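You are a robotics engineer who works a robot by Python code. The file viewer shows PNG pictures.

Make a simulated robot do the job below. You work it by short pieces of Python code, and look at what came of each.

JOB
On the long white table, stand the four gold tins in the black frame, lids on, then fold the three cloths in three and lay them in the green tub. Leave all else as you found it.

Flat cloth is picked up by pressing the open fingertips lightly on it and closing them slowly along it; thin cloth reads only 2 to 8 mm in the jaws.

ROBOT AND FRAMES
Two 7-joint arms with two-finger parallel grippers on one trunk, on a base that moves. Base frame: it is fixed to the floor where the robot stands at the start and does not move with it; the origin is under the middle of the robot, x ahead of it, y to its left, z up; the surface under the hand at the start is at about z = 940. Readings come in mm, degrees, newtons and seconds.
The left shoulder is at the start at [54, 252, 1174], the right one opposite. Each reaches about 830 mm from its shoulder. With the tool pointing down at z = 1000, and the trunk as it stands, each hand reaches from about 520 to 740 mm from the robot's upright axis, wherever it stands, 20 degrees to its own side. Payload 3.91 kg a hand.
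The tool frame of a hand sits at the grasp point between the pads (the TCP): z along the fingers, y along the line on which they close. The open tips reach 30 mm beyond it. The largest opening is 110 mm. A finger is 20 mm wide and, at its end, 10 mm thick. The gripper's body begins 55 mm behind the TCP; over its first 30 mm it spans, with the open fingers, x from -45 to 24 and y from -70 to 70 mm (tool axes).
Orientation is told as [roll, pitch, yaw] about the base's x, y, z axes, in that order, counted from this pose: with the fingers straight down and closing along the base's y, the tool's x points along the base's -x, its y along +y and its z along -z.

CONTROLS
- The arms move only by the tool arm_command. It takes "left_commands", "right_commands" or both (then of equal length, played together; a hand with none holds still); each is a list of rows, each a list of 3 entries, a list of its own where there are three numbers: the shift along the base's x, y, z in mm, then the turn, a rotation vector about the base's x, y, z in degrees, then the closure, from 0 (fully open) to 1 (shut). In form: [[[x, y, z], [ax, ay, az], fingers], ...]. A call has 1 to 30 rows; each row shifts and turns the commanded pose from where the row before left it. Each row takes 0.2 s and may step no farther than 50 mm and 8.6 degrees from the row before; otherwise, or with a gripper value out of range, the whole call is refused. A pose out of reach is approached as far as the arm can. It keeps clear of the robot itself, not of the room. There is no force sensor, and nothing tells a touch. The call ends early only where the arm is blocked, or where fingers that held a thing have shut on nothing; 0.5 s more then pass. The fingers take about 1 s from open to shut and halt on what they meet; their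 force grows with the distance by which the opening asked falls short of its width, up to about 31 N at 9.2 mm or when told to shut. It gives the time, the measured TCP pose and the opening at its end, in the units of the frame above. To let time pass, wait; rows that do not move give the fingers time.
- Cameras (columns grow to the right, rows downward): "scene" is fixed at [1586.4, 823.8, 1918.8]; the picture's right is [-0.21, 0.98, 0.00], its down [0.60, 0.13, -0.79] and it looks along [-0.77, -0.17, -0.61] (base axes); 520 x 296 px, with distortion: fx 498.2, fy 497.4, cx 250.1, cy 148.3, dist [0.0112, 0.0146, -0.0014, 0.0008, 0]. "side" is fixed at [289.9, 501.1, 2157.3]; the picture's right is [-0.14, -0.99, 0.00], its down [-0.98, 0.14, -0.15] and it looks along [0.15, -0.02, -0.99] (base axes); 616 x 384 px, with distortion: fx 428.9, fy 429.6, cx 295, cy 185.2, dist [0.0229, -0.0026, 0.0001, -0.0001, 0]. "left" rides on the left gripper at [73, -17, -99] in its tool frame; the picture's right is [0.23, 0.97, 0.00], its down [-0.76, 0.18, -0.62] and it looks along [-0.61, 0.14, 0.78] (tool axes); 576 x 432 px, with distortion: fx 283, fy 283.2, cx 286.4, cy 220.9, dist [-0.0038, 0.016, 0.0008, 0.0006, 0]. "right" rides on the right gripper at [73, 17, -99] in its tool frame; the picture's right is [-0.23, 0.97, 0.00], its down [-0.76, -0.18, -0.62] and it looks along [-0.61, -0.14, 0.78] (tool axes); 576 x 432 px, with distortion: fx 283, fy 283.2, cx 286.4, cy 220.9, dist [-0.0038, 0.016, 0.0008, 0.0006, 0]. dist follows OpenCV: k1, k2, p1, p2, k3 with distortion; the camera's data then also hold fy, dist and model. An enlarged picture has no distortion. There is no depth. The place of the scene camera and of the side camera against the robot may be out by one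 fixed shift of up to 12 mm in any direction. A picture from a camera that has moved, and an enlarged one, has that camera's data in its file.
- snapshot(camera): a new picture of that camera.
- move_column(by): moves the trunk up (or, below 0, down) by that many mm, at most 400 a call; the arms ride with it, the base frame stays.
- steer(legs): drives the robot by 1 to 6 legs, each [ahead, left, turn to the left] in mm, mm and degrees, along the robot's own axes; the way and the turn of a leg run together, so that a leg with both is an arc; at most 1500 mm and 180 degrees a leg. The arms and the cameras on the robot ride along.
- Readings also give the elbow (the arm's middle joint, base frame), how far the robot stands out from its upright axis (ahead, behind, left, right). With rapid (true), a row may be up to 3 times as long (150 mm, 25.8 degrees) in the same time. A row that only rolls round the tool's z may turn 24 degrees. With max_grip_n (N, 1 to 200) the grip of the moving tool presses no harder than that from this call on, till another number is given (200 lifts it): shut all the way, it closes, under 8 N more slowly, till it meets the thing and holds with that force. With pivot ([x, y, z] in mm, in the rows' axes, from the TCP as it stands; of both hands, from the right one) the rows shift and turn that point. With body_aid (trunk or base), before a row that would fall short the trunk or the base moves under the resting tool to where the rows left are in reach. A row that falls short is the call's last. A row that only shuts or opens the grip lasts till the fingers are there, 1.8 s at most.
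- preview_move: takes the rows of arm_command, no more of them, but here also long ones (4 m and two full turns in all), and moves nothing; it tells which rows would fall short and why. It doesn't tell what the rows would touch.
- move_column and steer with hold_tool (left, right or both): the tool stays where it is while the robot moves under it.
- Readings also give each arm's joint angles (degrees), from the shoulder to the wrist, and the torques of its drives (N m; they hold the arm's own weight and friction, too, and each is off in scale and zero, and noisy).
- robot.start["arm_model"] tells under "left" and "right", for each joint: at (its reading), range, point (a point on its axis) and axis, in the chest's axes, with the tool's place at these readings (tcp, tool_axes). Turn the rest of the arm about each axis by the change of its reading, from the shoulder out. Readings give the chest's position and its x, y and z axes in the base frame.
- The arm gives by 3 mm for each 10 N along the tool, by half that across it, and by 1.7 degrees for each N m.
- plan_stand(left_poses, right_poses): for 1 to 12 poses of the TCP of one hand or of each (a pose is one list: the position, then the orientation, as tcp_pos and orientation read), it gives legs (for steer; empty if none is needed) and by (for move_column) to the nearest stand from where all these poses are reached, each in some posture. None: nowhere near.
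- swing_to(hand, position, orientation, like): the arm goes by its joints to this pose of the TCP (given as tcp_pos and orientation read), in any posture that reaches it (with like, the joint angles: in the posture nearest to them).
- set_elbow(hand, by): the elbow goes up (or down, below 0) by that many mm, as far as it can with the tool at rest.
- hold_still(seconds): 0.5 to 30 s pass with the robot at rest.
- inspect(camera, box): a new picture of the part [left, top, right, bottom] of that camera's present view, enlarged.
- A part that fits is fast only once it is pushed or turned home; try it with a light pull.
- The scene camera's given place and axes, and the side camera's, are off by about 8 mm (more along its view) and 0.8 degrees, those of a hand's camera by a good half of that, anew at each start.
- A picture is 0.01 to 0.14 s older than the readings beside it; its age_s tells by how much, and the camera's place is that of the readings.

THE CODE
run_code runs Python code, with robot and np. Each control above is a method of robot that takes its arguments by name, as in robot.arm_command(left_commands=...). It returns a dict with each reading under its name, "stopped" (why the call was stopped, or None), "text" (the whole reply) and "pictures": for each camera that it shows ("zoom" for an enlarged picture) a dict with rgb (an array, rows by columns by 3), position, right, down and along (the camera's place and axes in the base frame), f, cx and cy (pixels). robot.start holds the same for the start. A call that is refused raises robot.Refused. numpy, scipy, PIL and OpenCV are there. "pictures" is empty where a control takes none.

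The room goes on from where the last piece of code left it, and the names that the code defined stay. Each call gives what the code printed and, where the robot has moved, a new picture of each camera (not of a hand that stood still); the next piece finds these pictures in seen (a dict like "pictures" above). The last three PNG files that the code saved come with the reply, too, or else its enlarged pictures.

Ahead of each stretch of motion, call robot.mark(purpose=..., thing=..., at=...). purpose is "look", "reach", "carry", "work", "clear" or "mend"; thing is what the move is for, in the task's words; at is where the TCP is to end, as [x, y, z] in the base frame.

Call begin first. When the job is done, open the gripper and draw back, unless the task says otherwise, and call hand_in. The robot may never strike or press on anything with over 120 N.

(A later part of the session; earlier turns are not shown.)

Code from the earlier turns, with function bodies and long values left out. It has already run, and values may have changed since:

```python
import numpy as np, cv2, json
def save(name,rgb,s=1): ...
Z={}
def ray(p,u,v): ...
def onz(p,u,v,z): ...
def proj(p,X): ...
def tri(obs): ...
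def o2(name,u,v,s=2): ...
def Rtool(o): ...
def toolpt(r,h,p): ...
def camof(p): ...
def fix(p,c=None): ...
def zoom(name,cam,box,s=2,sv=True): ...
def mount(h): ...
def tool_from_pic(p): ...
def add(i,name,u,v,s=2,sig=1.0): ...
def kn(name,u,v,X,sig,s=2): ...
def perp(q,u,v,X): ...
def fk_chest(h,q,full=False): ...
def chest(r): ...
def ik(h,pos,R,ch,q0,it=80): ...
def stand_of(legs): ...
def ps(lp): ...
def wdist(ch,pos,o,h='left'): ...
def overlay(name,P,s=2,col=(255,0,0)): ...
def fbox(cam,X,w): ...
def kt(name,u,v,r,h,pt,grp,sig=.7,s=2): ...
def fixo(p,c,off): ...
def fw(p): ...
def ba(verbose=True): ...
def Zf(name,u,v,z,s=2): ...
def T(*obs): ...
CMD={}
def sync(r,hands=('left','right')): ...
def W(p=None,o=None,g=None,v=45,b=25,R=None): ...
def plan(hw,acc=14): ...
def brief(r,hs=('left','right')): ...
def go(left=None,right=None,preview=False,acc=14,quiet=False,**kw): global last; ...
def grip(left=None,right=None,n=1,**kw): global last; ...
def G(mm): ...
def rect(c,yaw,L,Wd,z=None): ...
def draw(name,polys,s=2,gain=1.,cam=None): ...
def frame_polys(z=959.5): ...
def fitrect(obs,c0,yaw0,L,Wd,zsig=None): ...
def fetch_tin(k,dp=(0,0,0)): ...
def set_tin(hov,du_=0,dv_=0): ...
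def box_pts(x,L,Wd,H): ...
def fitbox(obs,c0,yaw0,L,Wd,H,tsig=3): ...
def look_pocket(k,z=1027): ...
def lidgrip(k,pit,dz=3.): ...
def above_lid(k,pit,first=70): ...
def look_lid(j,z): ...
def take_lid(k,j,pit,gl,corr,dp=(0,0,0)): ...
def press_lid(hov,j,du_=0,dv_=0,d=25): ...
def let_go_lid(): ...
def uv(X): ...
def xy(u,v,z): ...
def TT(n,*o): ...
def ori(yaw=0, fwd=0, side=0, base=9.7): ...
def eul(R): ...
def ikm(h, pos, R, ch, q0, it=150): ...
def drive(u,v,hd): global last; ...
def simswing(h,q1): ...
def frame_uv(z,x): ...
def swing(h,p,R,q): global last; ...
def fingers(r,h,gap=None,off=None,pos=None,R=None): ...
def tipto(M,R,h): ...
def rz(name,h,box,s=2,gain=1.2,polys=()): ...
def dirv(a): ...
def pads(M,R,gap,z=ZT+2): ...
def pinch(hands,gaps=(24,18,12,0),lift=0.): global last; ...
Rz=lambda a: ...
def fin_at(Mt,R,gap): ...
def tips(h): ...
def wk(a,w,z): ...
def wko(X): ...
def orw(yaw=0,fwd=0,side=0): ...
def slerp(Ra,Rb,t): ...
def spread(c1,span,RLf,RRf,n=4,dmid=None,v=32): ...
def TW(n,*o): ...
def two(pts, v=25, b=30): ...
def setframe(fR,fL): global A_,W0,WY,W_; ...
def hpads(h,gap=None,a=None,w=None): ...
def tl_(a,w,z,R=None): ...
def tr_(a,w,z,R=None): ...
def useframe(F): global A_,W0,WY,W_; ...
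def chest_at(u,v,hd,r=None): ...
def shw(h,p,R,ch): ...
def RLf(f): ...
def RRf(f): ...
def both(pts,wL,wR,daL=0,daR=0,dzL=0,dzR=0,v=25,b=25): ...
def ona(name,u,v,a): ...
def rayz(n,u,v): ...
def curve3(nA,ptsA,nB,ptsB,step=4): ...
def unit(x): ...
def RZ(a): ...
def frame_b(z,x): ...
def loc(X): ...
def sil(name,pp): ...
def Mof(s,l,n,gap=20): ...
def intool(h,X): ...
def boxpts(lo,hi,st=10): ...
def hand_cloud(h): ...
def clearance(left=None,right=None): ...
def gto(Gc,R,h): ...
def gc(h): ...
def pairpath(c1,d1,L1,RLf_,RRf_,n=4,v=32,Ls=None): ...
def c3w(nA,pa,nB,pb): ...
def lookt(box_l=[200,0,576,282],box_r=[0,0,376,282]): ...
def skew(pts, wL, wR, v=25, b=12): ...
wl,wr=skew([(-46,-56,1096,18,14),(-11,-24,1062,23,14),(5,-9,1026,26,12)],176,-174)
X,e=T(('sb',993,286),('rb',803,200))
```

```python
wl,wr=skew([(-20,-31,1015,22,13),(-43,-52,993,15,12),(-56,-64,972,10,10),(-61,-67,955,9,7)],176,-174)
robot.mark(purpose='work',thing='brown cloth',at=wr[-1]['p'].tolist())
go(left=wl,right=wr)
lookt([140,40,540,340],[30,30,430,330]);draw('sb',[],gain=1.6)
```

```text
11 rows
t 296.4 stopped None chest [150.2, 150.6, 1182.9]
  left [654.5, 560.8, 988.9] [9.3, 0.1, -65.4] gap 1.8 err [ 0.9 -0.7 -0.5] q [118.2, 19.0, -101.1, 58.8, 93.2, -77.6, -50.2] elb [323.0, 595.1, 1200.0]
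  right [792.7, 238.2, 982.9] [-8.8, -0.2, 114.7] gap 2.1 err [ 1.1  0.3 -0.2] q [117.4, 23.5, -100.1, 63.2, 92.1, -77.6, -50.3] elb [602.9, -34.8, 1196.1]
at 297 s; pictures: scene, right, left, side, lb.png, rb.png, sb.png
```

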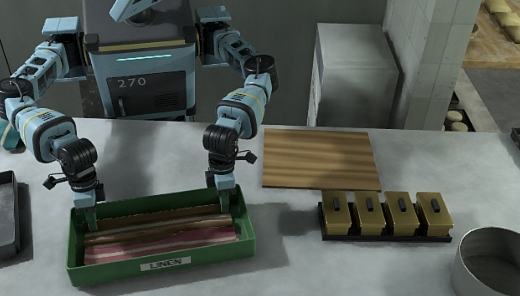

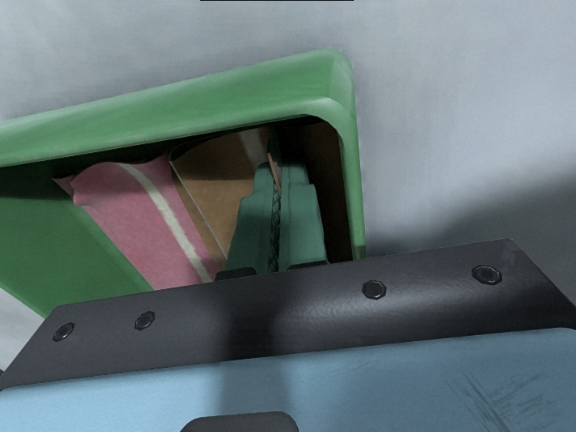

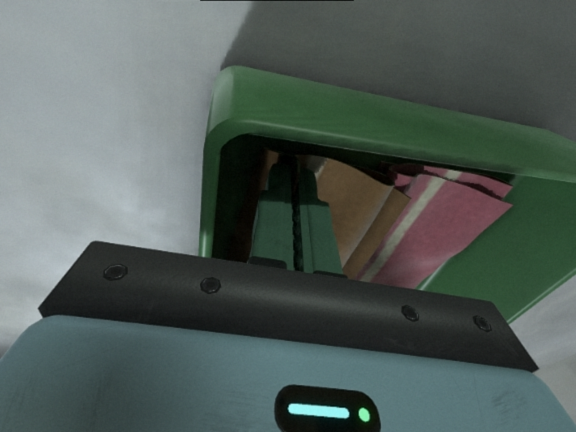

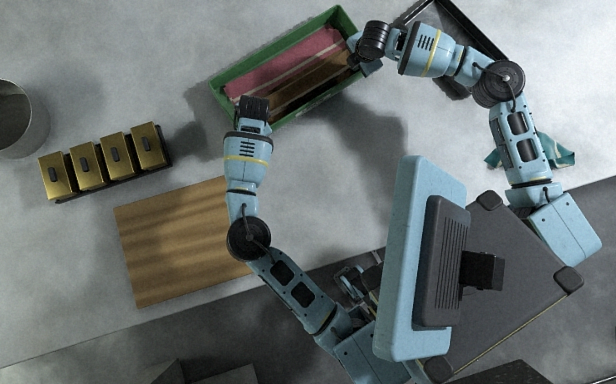

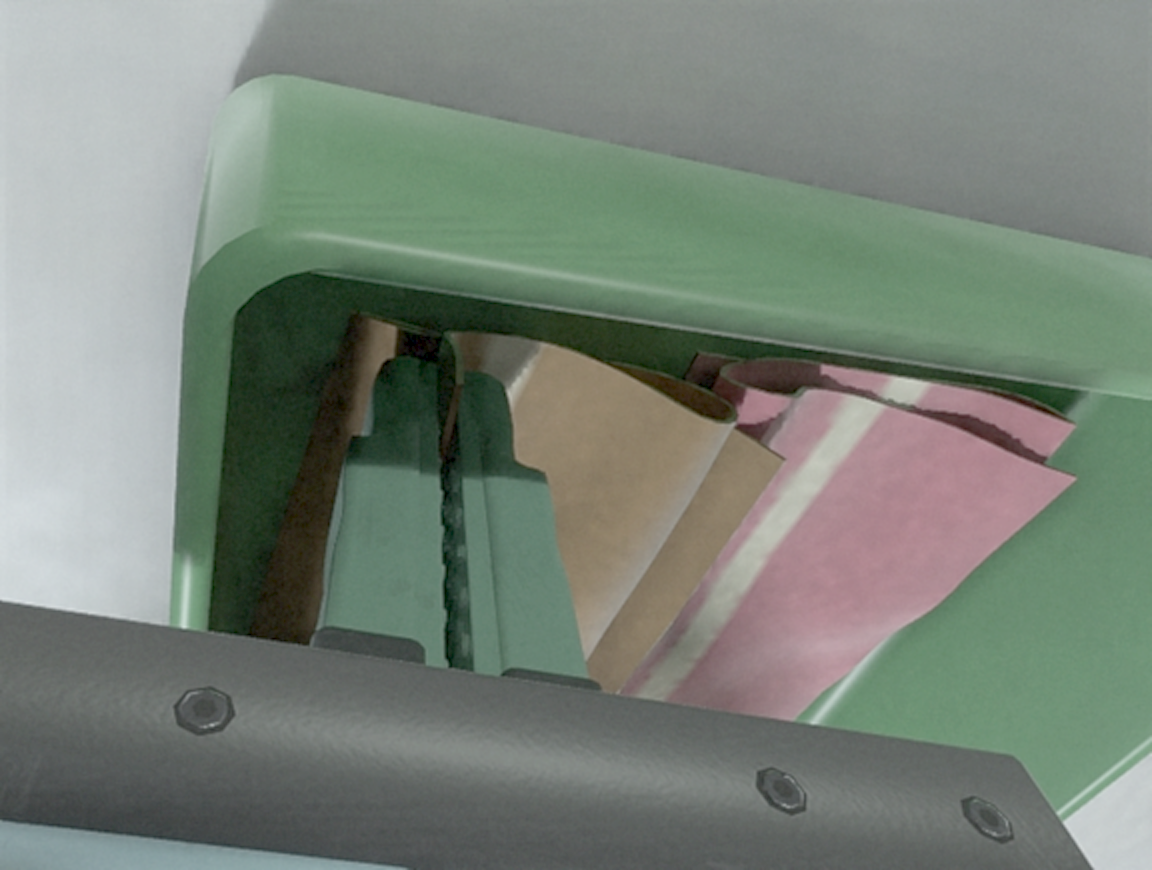

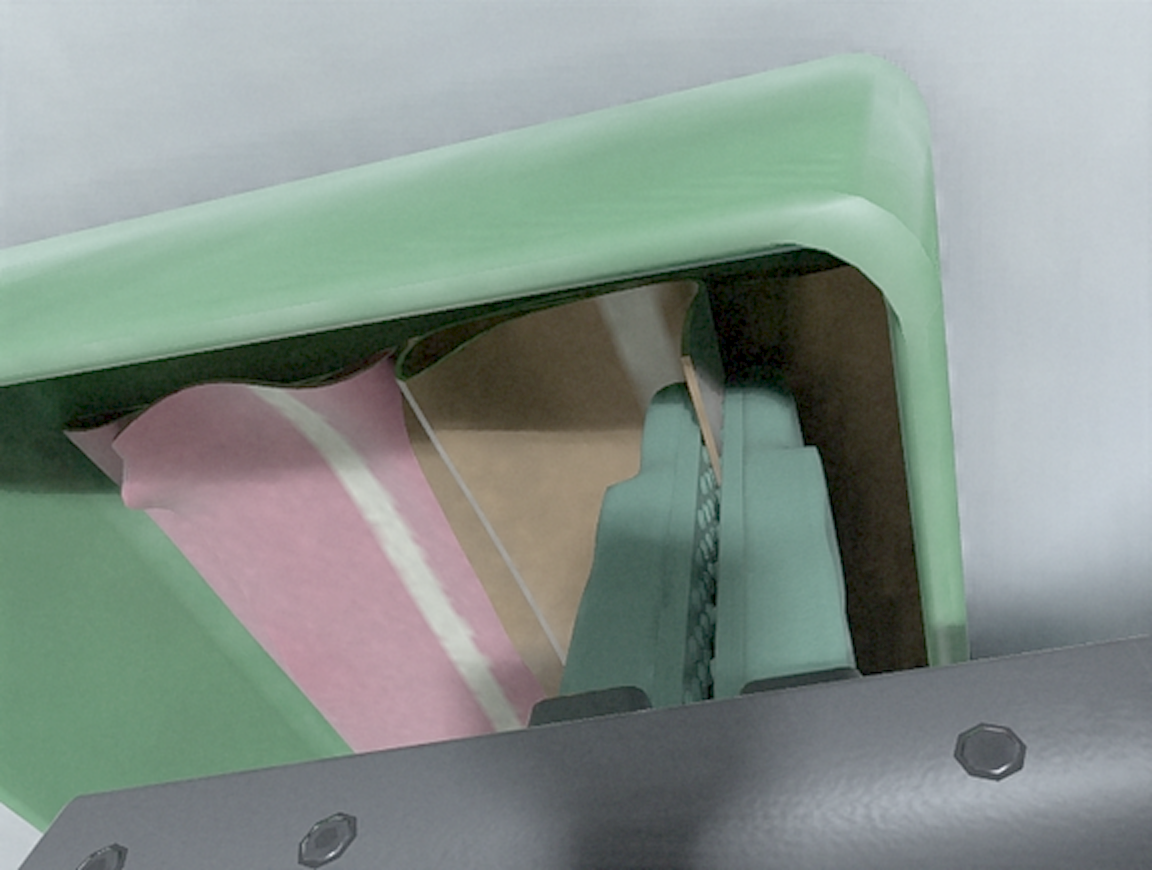

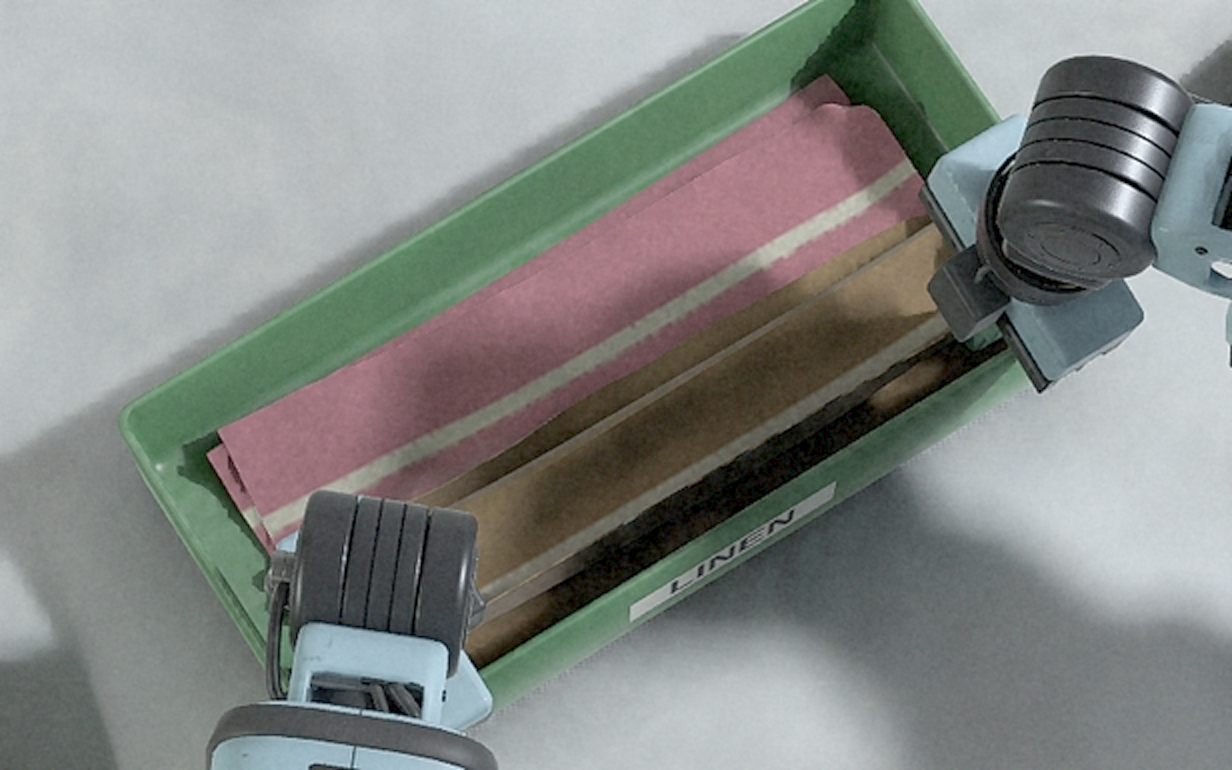

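```python
wl,wr=skew([(-64,-69,975,9,10),(-72,-75,1005,9,16),(-95,-95,1075,12,26)],176,-174)
for w in wl+wr: w['g']=G(15)
wl[-1]['g']=wr[-1]['g']=G(22)
robot.mark(purpose='clear',thing='brown cloth',at=wr[-1]['p'].tolist())
grip(left=G(15),right=G(15))
go(left=wl,right=wr)
lookt([200,0,576,282],[0,0,376,282]);draw('sb',[],gain=1.6)
```

```text
t 297.9 stopped None chest [149.8, 150.5, 1182.9]
  left [653.6, 561.2, 989.3] [8.9, 0.2, -65.4] gap 15.0 err [-0.  -0.3 -0.1] q [119.3, 18.6, -103.5, 58.4, 95.5, -76.9, -50.6] elb [322.8, 593.1, 1205.0]
  right [792.3, 238.2, 983.4] [-8.9, -0.2, 114.7] gap 15.0 err [0.7 0.3 0.3] q [117.5, 23.5, -100.1, 63.2, 92.0, -77.6, -50.2] elb [602.9, -34.8, 1196.1]
8 rows
t 300.0 stopped None chest [149.8, 150.7, 1183.1]
  left [621.0, 546.3, 1108.9] [11.8, 0.1, -65.4] gap 22.0 err [-0.3 -0.4 -0.2] q [130.5, 24.4, -99.2, 71.0, 97.3, -85.5, -44.2] elb [289.9, 614.0, 1267.0]
  right [765.2, 225.7, 1102.7] [-12.1, -0.1, 114.8] gap 22.0 err [ 0.4  0.1 -0.1] q [129.7, 28.2, -98.7, 73.7, 96.1, -85.0, -45.3] elb [594.0, -68.1, 1261.0]
at 300 s; pictures: scene, right, left, side, lb.png, rb.png, sb.png
```

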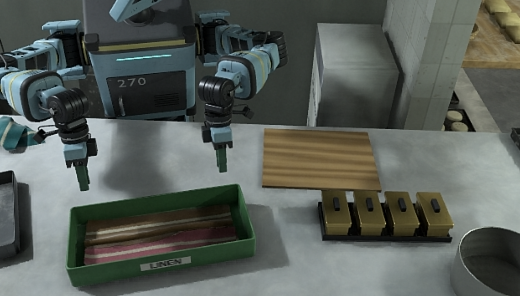

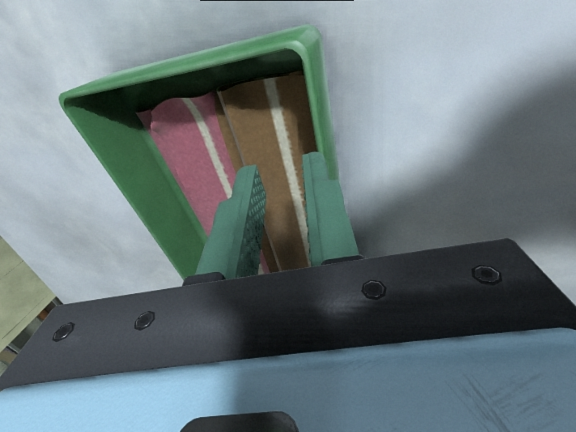

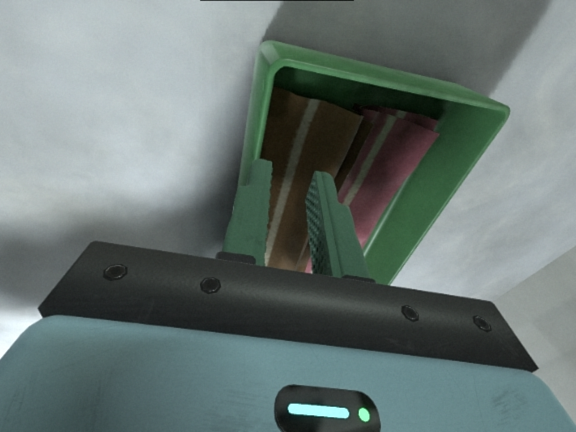

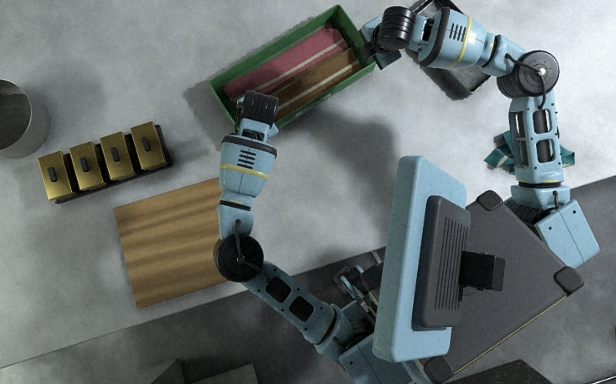

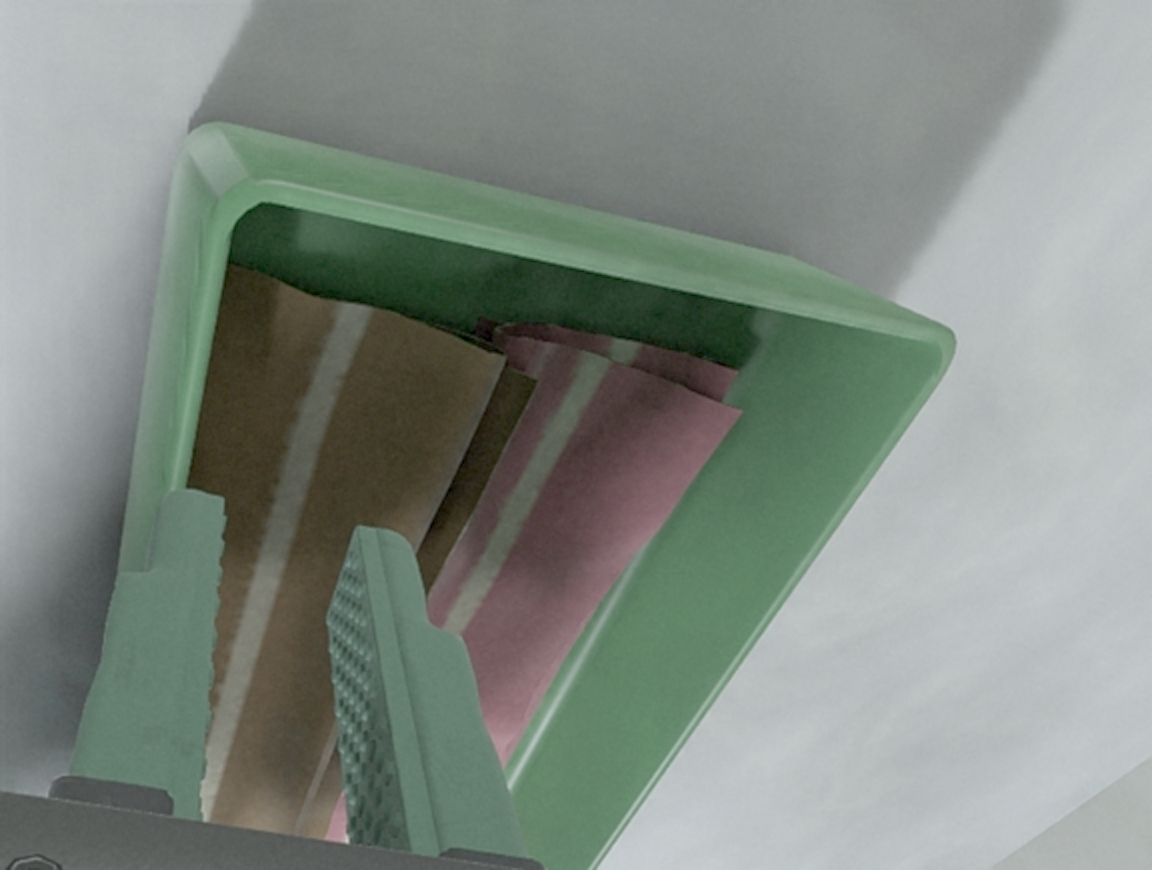

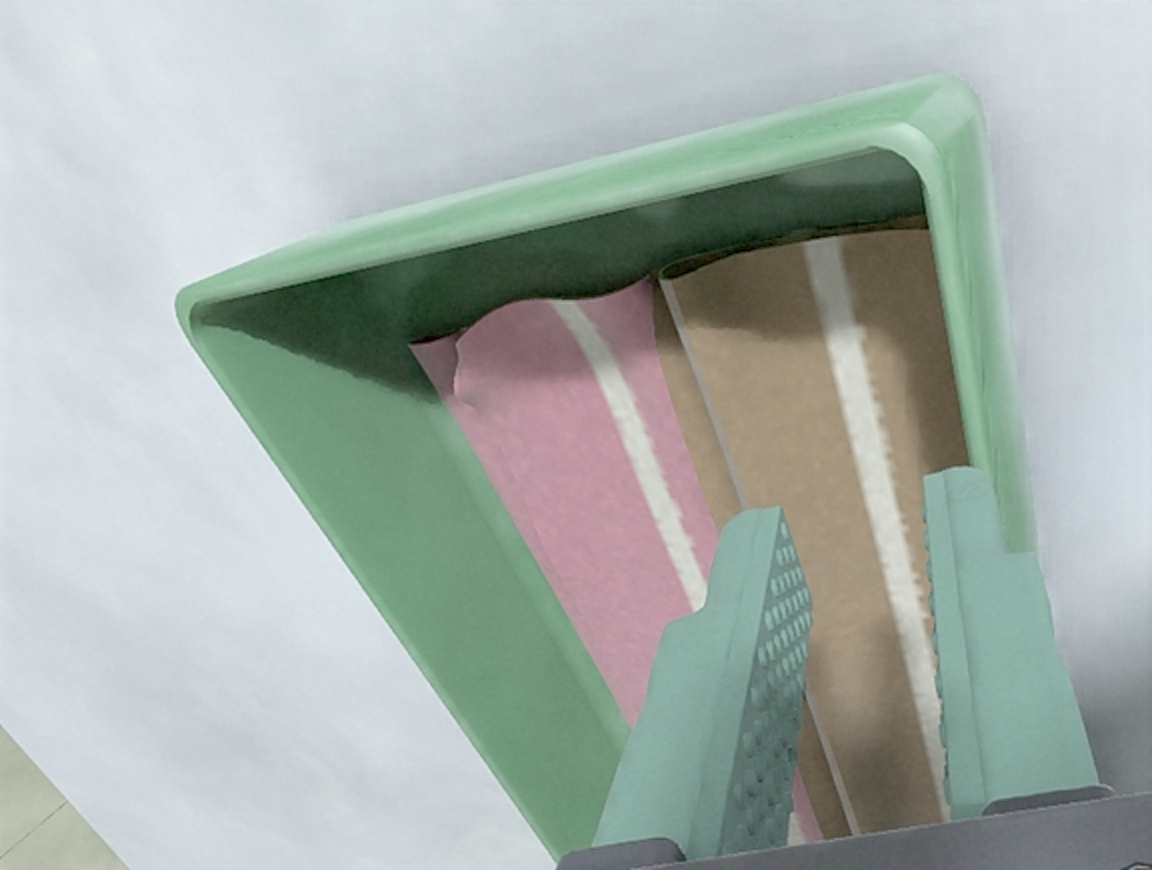

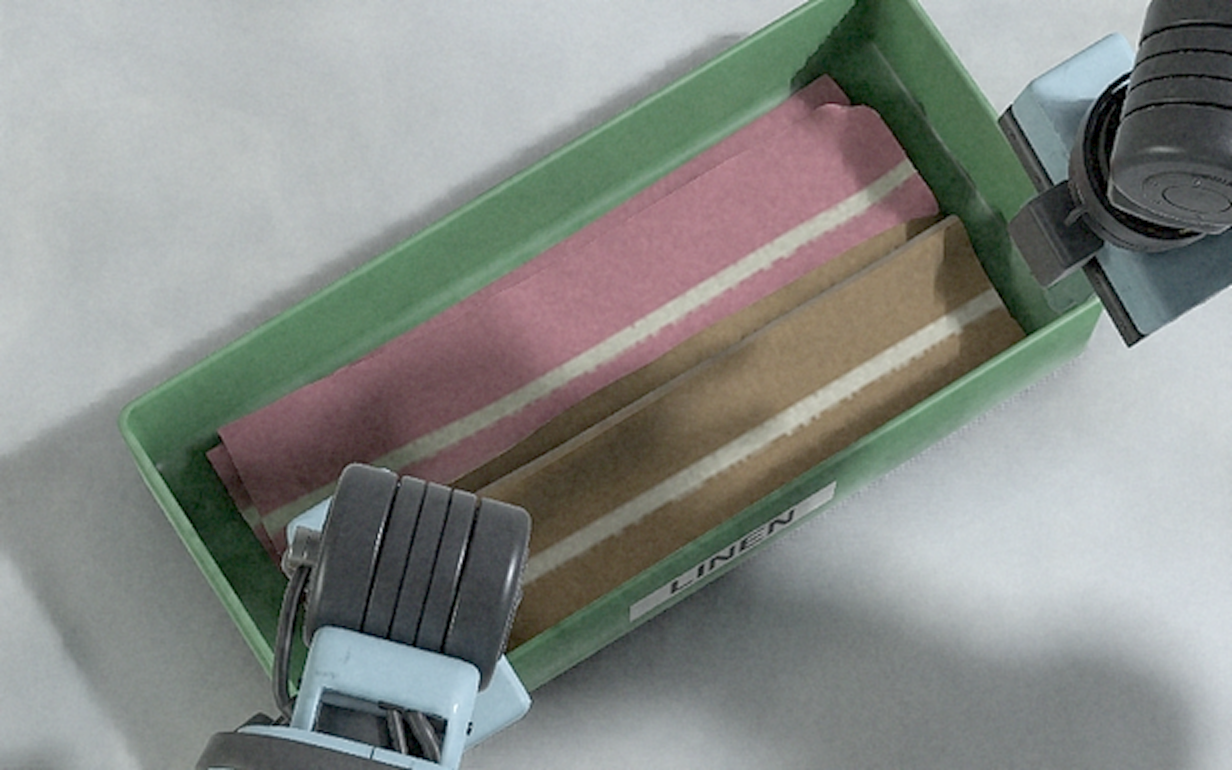

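```python
zoom('cb','scene',fbox('scene',wk(-10,0,960),200),sv=False);draw('cb',[],gain=1.7)
for n in ['sd_teal','sc_teal']: draw(n,[],gain=1.5)
```

```text
at 300 s; pictures: cb.png, sd_teal.png, sc_teal.png
```

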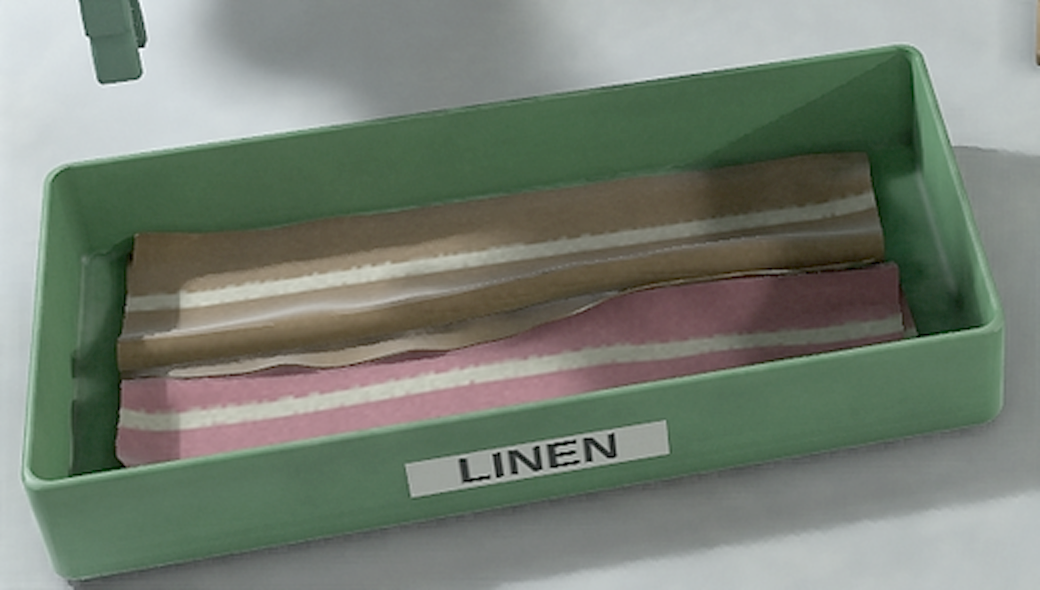

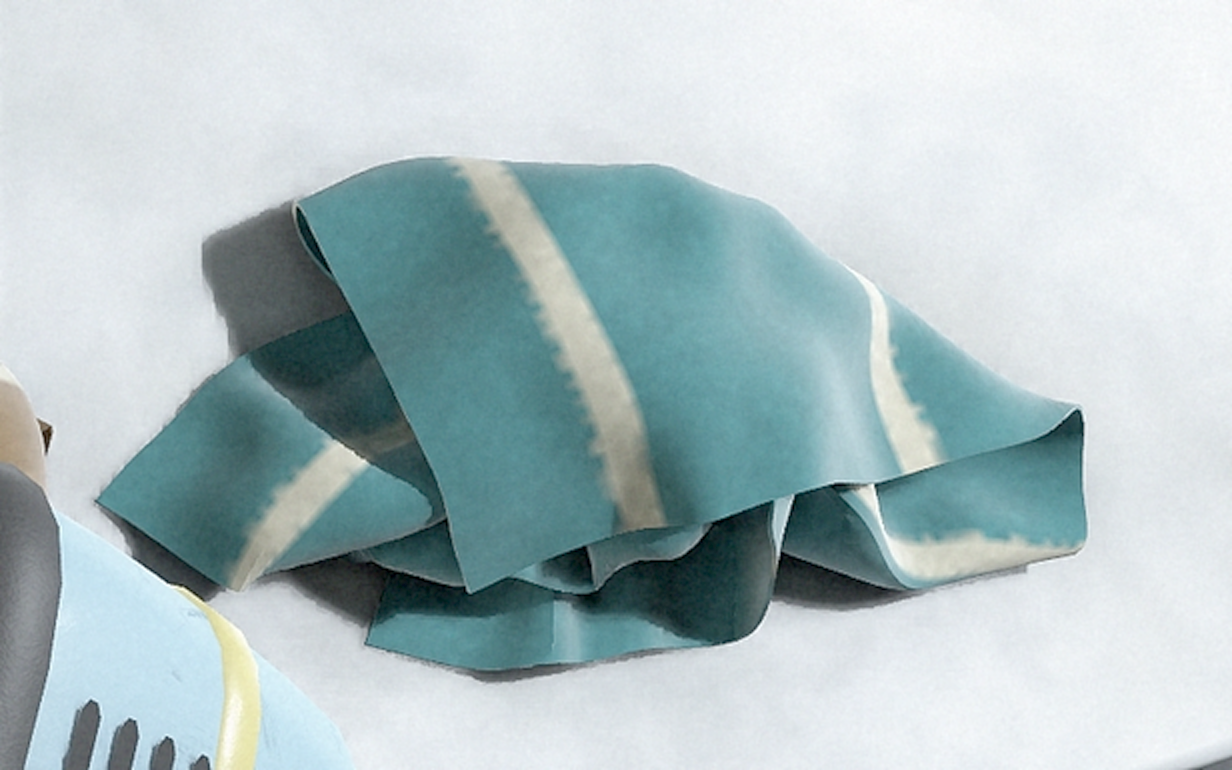

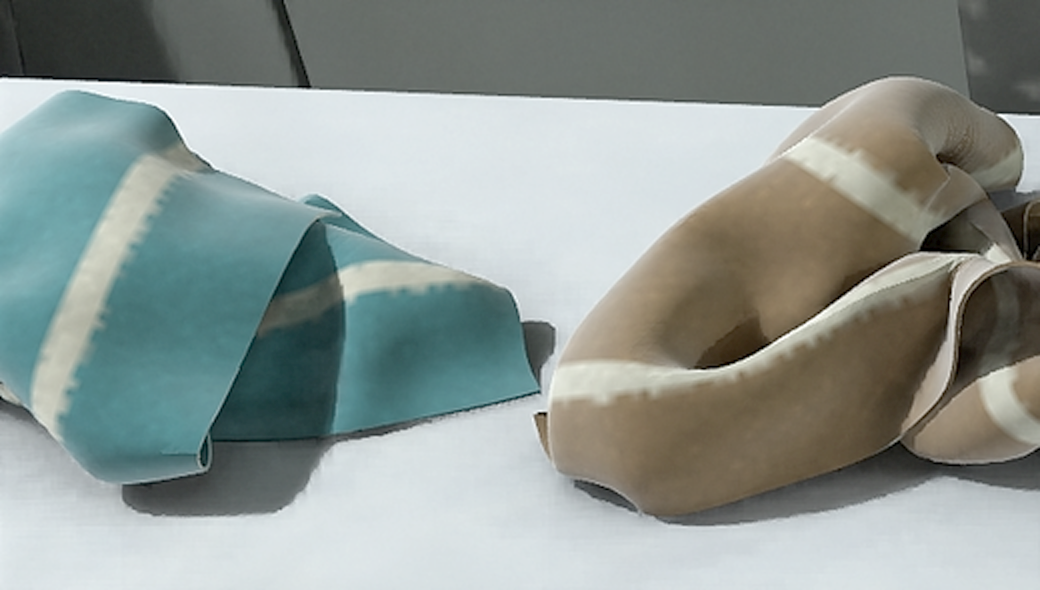

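```python
import io,contextlib
for n in ['sd_teal','sc_teal']: Z[n]['cam']='side' if n[1]=='d' else 'scene'
oh=curve3('sd_teal',[(470,590),(452,530),(440,485),(420,435),(390,380),(355,315),(325,255),(298,207)],'sc_teal',[(338,216),(322,218),(305,235),(280,280),(255,335),(232,385),(212,430),(200,452)])
os_=curve3('sd_teal',[(640,500),(625,410),(580,325),(530,240),(485,172)],'sc_teal',[(190,155),(155,168),(125,205),(90,275),(62,350),(50,410),(55,440)])
Tg=xy(430,-250,966);R=frame_uv([0.1,-0.78,-0.62],[-1,-0.12,0])
for h,stands in(('right',[(0,200,9.7),(0,130,9.7),(20,150,-5),(40,240,9.7)]),('left',[(0,0,9.7),(40,-30,9.7),(20,30,-5),(0,60,9.7)])):
    for s in stands: print(h,s,shw(h,tipto(Tg,R,h),R,chest_at(*s)))
```

```text
(470, 590) [([393.3, -238.9, 960.5], [338.0, 216.0], 0.1)]
(452, 530) [([409.0, -233.7, 971.4], [326.0, 217.0], 0.3)]
(440, 485) [([420.9, -234.3, 973.6], [305.0, 235.0], 0.0)]
(420, 435) [([435.1, -239.1, 965.0], [277.0, 288.0], 0.0)]
(390, 380) [([451.2, -237.8, 963.9], [260.0, 324.0], 0.0)]
(355, 315) [([470.3, -236.9, 961.5], [238.0, 371.0], 0.0)]
(325, 255) [([488.6, -240.6, 952.1], [208.0, 437.0], 0.1)]
(298, 207) [([502.1, -234.7, 959.1], [203.0, 447.0], 0.1)]
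(640, 500) [([401.4, -274.7, 985.5], [183.0, 158.0], 0.0)]
(625, 410) [([424.0, -276.8, 990.5], [138.0, 189.0], 0.1), ([427.5, -319.9, 920.6], [55.0, 386.0], 0.1)]
(580, 325) [([447.5, -269.7, 998.2], [120.0, 215.0], 0.0), ([451.0, -299.7, 949.0], [60.0, 359.0], 0.0)]
(530, 240) [([471.2, -260.7, 1006.8], [108.0, 240.0], 0.0), ([474.3, -281.5, 972.6], [65.0, 343.0], 0.0)]
(485, 172) [([488.6, -242.7, 1029.6], [122.0, 211.0], 0.0), ([493.7, -271.4, 982.1], [60.0, 359.0], 0.0)]
right (0, 200, 9.7) ([131, 56, -126, 122, 59, -111, 57], np.float64(0.0), [302, -271, 1221])
right (0, 130, 9.7) ([135, 41, -131, 122, 72, -108, 70], np.float64(0.0), [357, -271, 1256])
right (20, 150, -5) ([132, 25, -127, 112, 71, -103, 62], np.float64(0.0), [313, -253, 1262])
right (40, 240, 9.7) ([127, 69, -121, 129, 50, -114, 50], np.float64(1.2), [283, -273, 1195])
left (0, 0, 9.7) ([98, 2, -86, 92, 67, -43, 100], np.float64(0.0), [336, 290, 1091])
left (40, -30, 9.7) ([92, 7, -82, 105, 58, -50, 107], np.float64(0.0), [367, 294, 1062])
left (20, 30, -5) ([87, 12, -74, 105, 50, -56, 112], np.float64(0.0), [398, 293, 1039])
left (0, 60, 9.7) ([98, -9, -86, 80, 68, -42, 98], np.float64(0.0), [327, 288, 1097])
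at 300 s; pictures: none, as the robot has not moved
```

```python
robot.mark(purpose='reach',thing='teal cloth',at=xy(455,-170,1005).tolist())
drive(0,25,9.7)
RLt=frame_uv([0.08,-np.cos(np.radians(26)),-np.sin(np.radians(26))],[-1,-0.08,0])
Rl0=CMD['left'][1];Rm=slerp(Rl0,RLt,.72)
wl=[W(tipto(xy(480,-70,1075),Rm,'left'),R=Rm,v=48,b=50,g=G(45)),W(tipto(xy(450,-165,1012),RLt,'left'),R=RLt,v=40,g=G(56))]
clearance(wl,None);r=go(left=wl,preview=True)
zoom('sb','side',fbox('side',xy(450,-250,960),90),sv=False);draw('sb',[],gain=1.5)
```

```text
[np.float64(-148.05966731386394), np.float64(-71.28129414625589), -15.2] [-3.5, 26.2, 9.5] None
t 302.0 stopped None chest [31.6, 31.6, 1183.2]
  left [590.2, 290.8, 1108.4] [12.1, -0.1, -80.6] gap 22.0 err [0. 0. 0.] q [130.5, 24.7, -99.2, 71.4, 97.1, -85.2, -44.0] elb [287.0, 443.1, 1267.2]
  right [645.2, -56.7, 1102.3] [-12.1, -0.2, 99.6] gap 22.0 err [0. 0. 0.] q [129.7, 28.2, -98.7, 73.8, 96.1, -85.0, -45.2] elb [403.0, -295.9, 1261.1]
clear [252, 245, 234, 217, 199, 182, 167, 152, 139, 128, 118, 106, 96, 89, 83, 80, 80, 81, 82] 
zmin 990 grip dist [349, 342, 328, 309, 287, 266, 247, 229, 214, 201, 190, 184, 179, 177, 177, 181, 187, 192, 194]
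18 rows: every row is in reach
at 302 s; pictures: scene, right, left, side, sb.png
```

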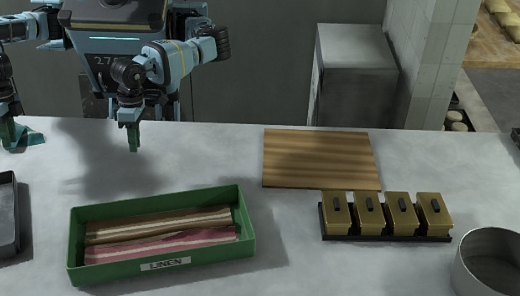

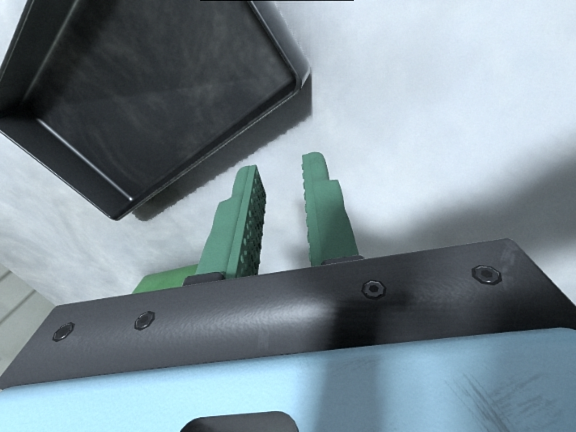

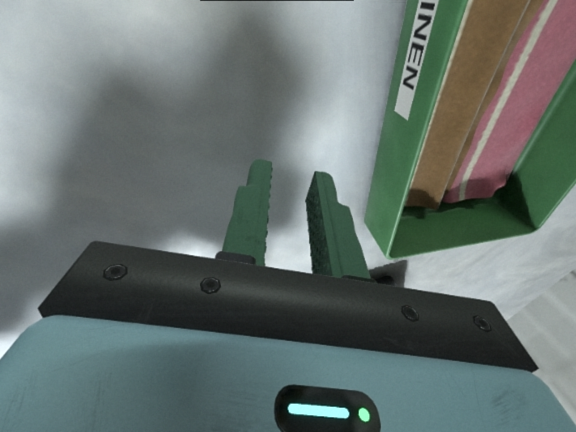

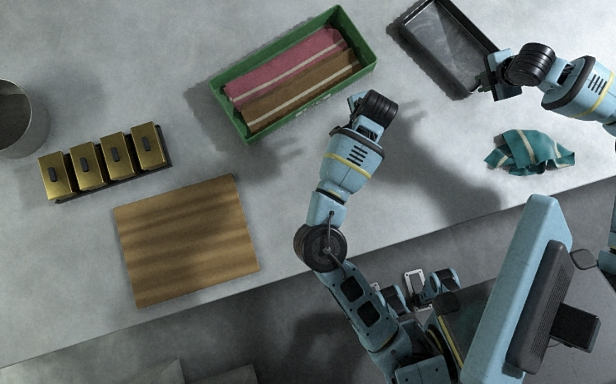

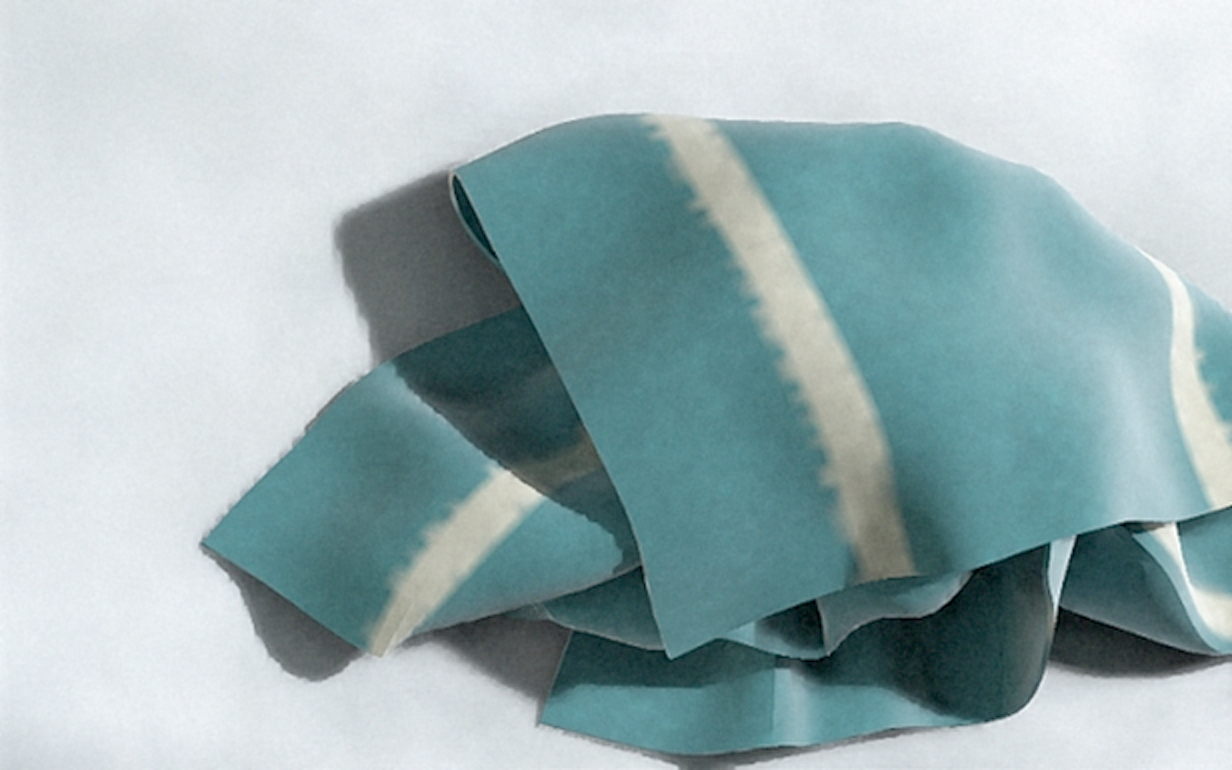

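```python
robot.mark(purpose='reach',thing='teal cloth',at=wl[-1]['p'].tolist())
go(left=wl)
rz('la','left',[0,0,400,300],gain=1.7)
```

```text
18 rows
t 306.4 stopped None chest [30.4, 30.9, 1184.8]
  left [465.6, -60.3, 1030.6] [-64.0, -0.1, 14.7] gap 56.7 err [-0.3 -0.7  0.7] q [127.4, 9.6, -118.0, 100.6, 100.5, 1.0, 90.5] elb [322.9, 364.0, 1248.9]
at 306 s; pictures: scene, left, side, la.png
```

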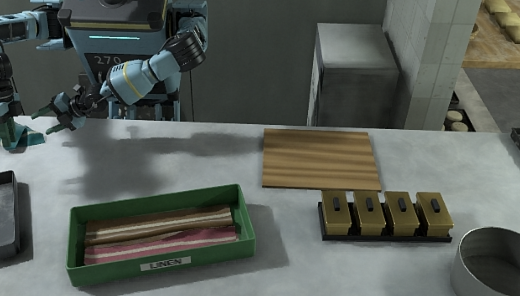

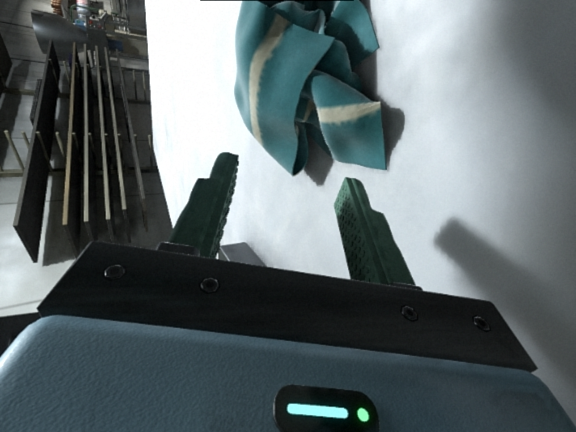

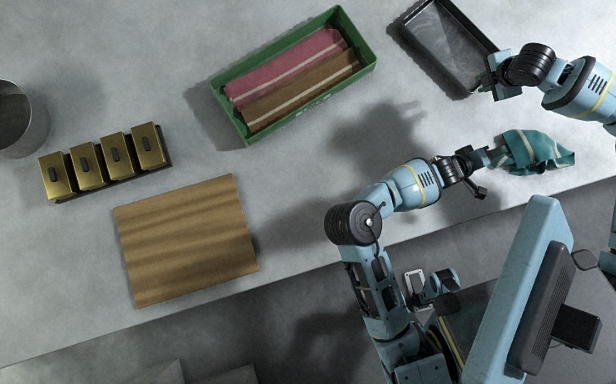

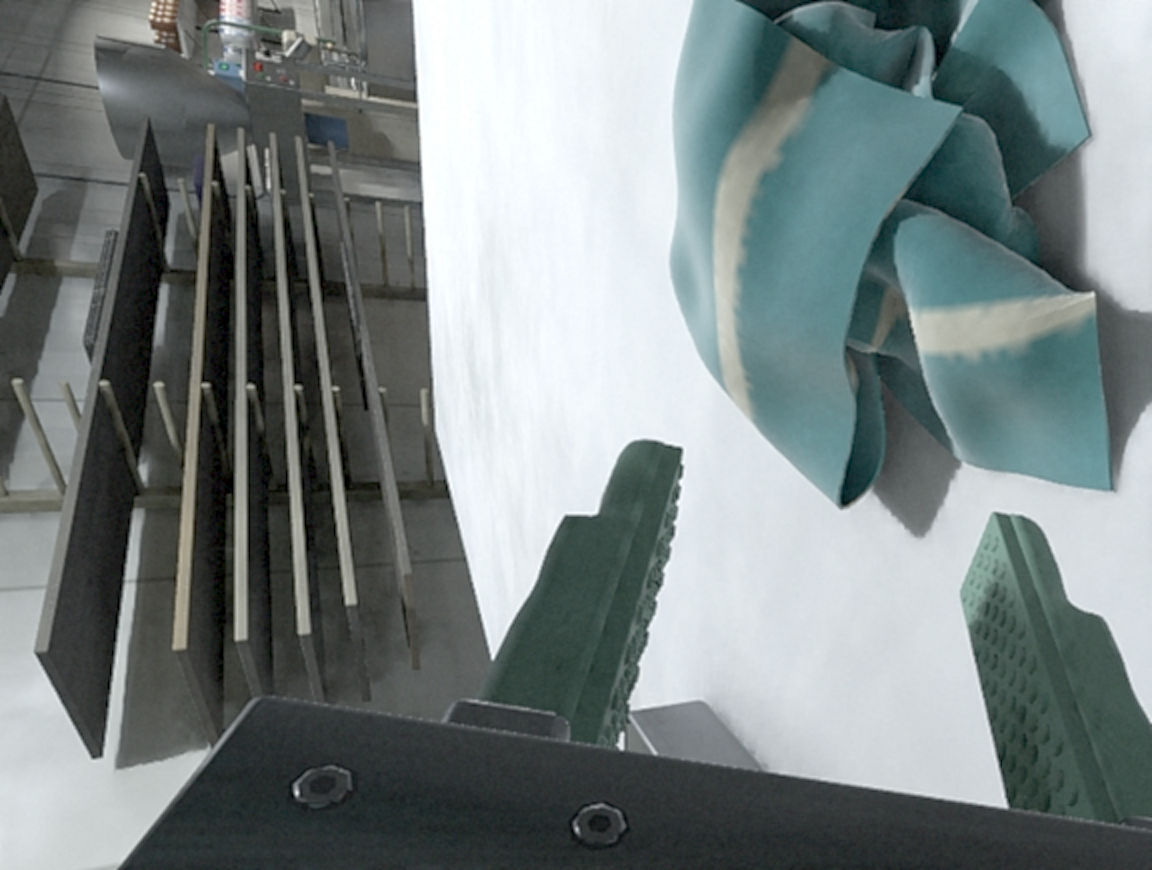

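```python
rz('lb','left',[250,20,410,180],gain=1.9)
zoom('sb2','side',fbox('side',xy(450,-230,960),60),sv=False);draw('sb2',[],gain=1.7)
print(Z['lb']['rgb'].shape)
```

```text
(435, 576, 3)
at 306 s; pictures: lb.png, sb2.png
```

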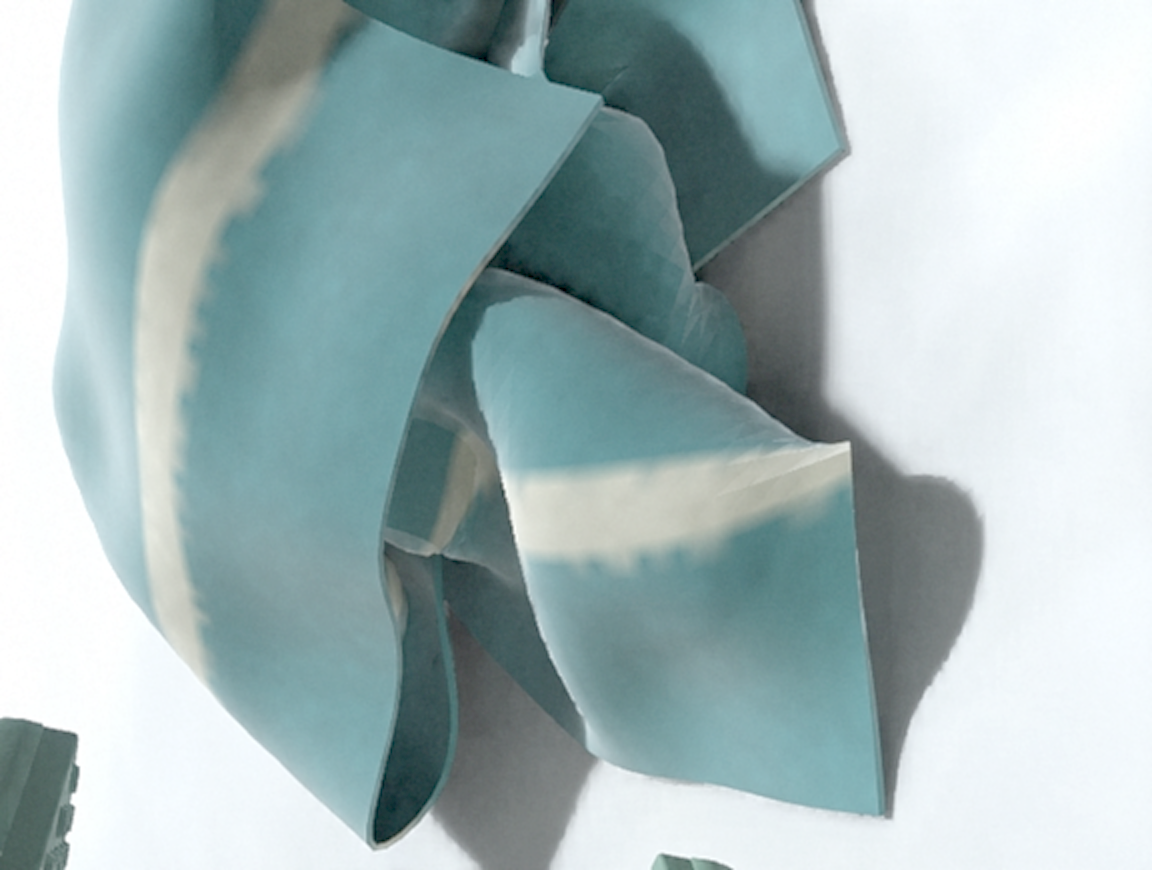

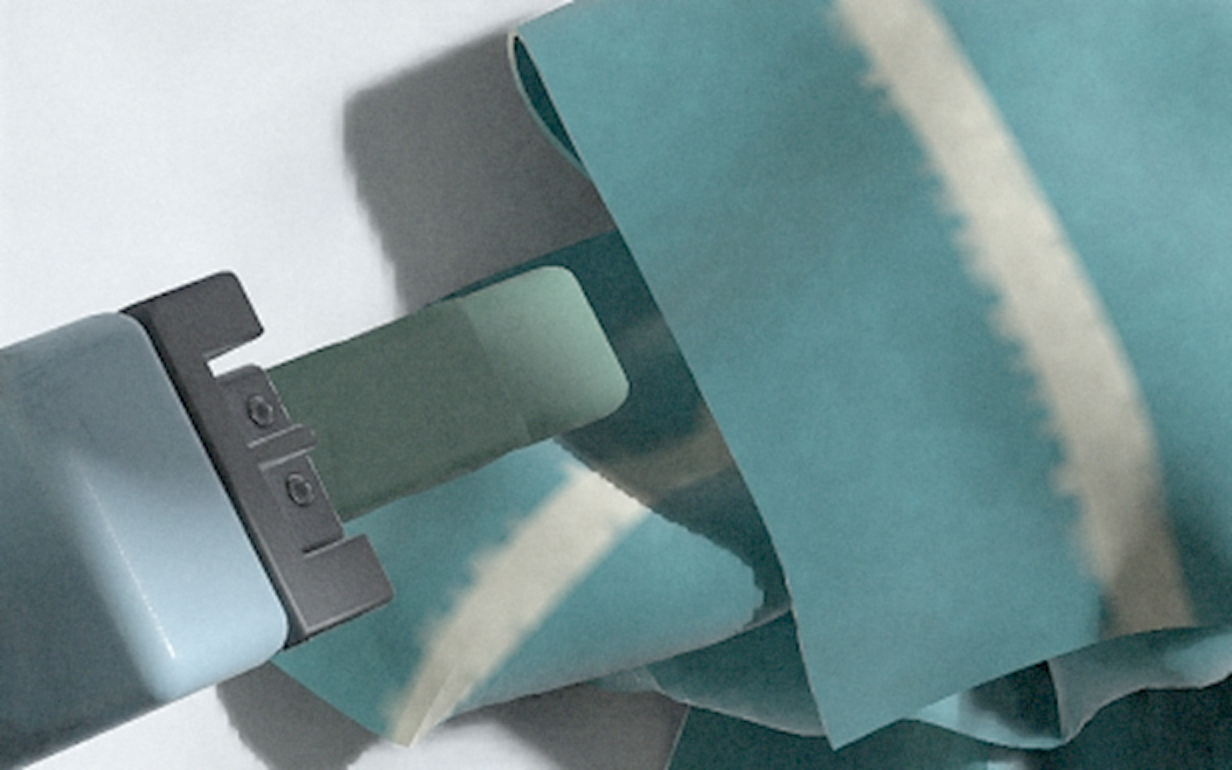

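```python
TT('corner',('lb',602,98),('sb',671,658));TT('fold',('lb',374,848),('sb',453,174));TT('Lcorner',('lb',884,815),('sb',201,544));TT('Lstripe',('lb',849,443),('sb',380,656))
print('hem');oh=curve3('sb',[(655,610),(642,560),(622,495),(595,440),(565,385),(535,328),(500,265)],'lb',[(602,98),(545,180),(490,255),(450,315),(420,385),(398,460),(384,535),(388,585),(398,640),(396,700),(382,770),(372,830)])
print('shadow edge on flap');o3=curve3('sb',[(400,370),(440,415),(490,462),(540,495),(590,520),(618,545)],'lb',[(590,750),(560,680),(535,610),(520,545),(505,475),(485,410),(475,350),(490,305)])
print('under stripe');o4=curve3('lb',[(490,480),(470,440),(450,500),(440,540)],'sb',[(510,490),(560,465),(595,450)])
print('under hem');o5=curve3('sb',[(460,212),(475,240),(495,262)],'lb',[(385,843),(420,815),(445,775),(453,720),(448,650),(442,600),(438,558)])
```

```text
corner [ 426.4 -167.6  963.7] uv [ 392.1 -237.   963.7] [0.5, 0.5]
fold [ 534.2 -147.8  959.6] uv [ 501.7 -235.7  959.6] [1.7, 1.7]
Lcorner [466.9 -88.6 940. ] uv [ 445.2 -166.   940. ] [1.5, 1.5]
Lstripe [ 435.7 -114.1  953.4] uv [ 410.2 -185.9  953.4] [1.6, 1.6]
hem
(655, 610) [([402.7, -232.5, 972.4], [528.0, 203.0], 0.0)]
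(642, 560) [([413.0, -230.2, 978.9], [464.0, 294.0], 0.0)]
(622, 495) [([426.7, -230.0, 981.4], [414.0, 407.0], 0.1)]
(595, 440) [([439.0, -229.3, 981.1], [390.0, 504.0], 0.2)]
(565, 385) [([452.1, -230.3, 976.4], [390.0, 595.0], 0.0)]
(535, 328) [([465.7, -232.7, 969.5], [397.0, 674.0], 0.0)]
(500, 265) [([480.6, -232.3, 967.0], [384.0, 761.0], 0.2)]
shadow edge on flap
(400, 370) [([468.1, -216.6, 943.3], [590.0, 750.0], 0.2)]
(440, 415) [([455.6, -214.5, 955.4], [562.0, 684.0], 0.2)]
(490, 462) [([442.3, -215.2, 965.8], [530.0, 589.0], 0.1)]
(540, 495) [([432.6, -220.0, 970.2], [510.0, 499.0], 0.2)]
(590, 520) [([424.4, -225.9, 973.9], [485.0, 411.0], 0.2)]
(618, 545) [([417.5, -228.0, 976.5], [477.0, 344.0], 0.0)]
under stripe
(490, 480) [([438.1, -237.6, 961.2], [586.0, 454.0], 0.0)]
(470, 440) [([436.1, -239.3, 963.9], [593.0, 451.0], 2.5)]
(450, 500) [([437.2, -228.3, 973.1], [575.0, 459.0], 0.0)]
(440, 540) [([435.2, -212.2, 983.8], [531.0, 479.0], 0.1)]
under hem
(460, 212) [([494.3, -231.3, 961.7], [391.0, 838.0], 0.0)]
(475, 240) [([488.9, -237.8, 951.3], [439.0, 785.0], 0.1)]
(495, 262) [([483.3, -241.3, 949.3], [450.0, 743.0], 0.1)]
at 306 s; pictures: none, as the robot has not moved
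```

```python
zt=np.array([0.03,-np.cos(np.radians(26)),-np.sin(np.radians(26))])
RLt=frame_uv(zt,[-np.cos(np.radians(26)),0,np.sin(np.radians(26))]);yup=RLt[:,1]*np.sign(RLt[2,1]);gp=50
def EL(u,v,z): return tipto(xy(u,v,z)+gp/2*yup,RLt,'left')
wl=[W(EL(457,-200,972),R=RLt,g=G(gp),v=22,b=12),W(EL(457,-222,965),R=RLt,v=10)]
clearance(wl,None);r=go(left=wl,preview=True)
if 'short' not in r['text']:
    robot.mark(purpose='reach',thing='teal cloth',at=wl[-1]['p'].tolist())
    go(left=wl)
    Mt=xy(457,-253,963)+gp/2*yup
    rz('lb','left',[200,60,440,240],gain=1.9,polys=fin_at(Mt,RLt,gp))
    zoom('cb','scene',fbox('scene',xy(450,-230,970),70),sv=False);draw('cb',[],gain=1.7)
```

```text
clear [82, 77, 71, 66, 61, 58, 55, 54, 53, 52] 
zmin 961 grip dist [194, 193, 192, 191, 190, 190, 190, 192, 195, 199]
9 rows: every row is in reach
9 rows
t 309.2 stopped None chest [30.3, 31.0, 1184.8]
  left [495.4, -122.0, 1004.6] [-61.9, 20.3, 22.3] gap 50.8 err [-0.   0.2  1. ] q [109.4, 2.3, -101.5, 83.0, 110.2, -15.5, 88.7] elb [338.1, 321.0, 1152.9]
at 309 s; pictures: scene, left, side, lb.png, cb.png
```

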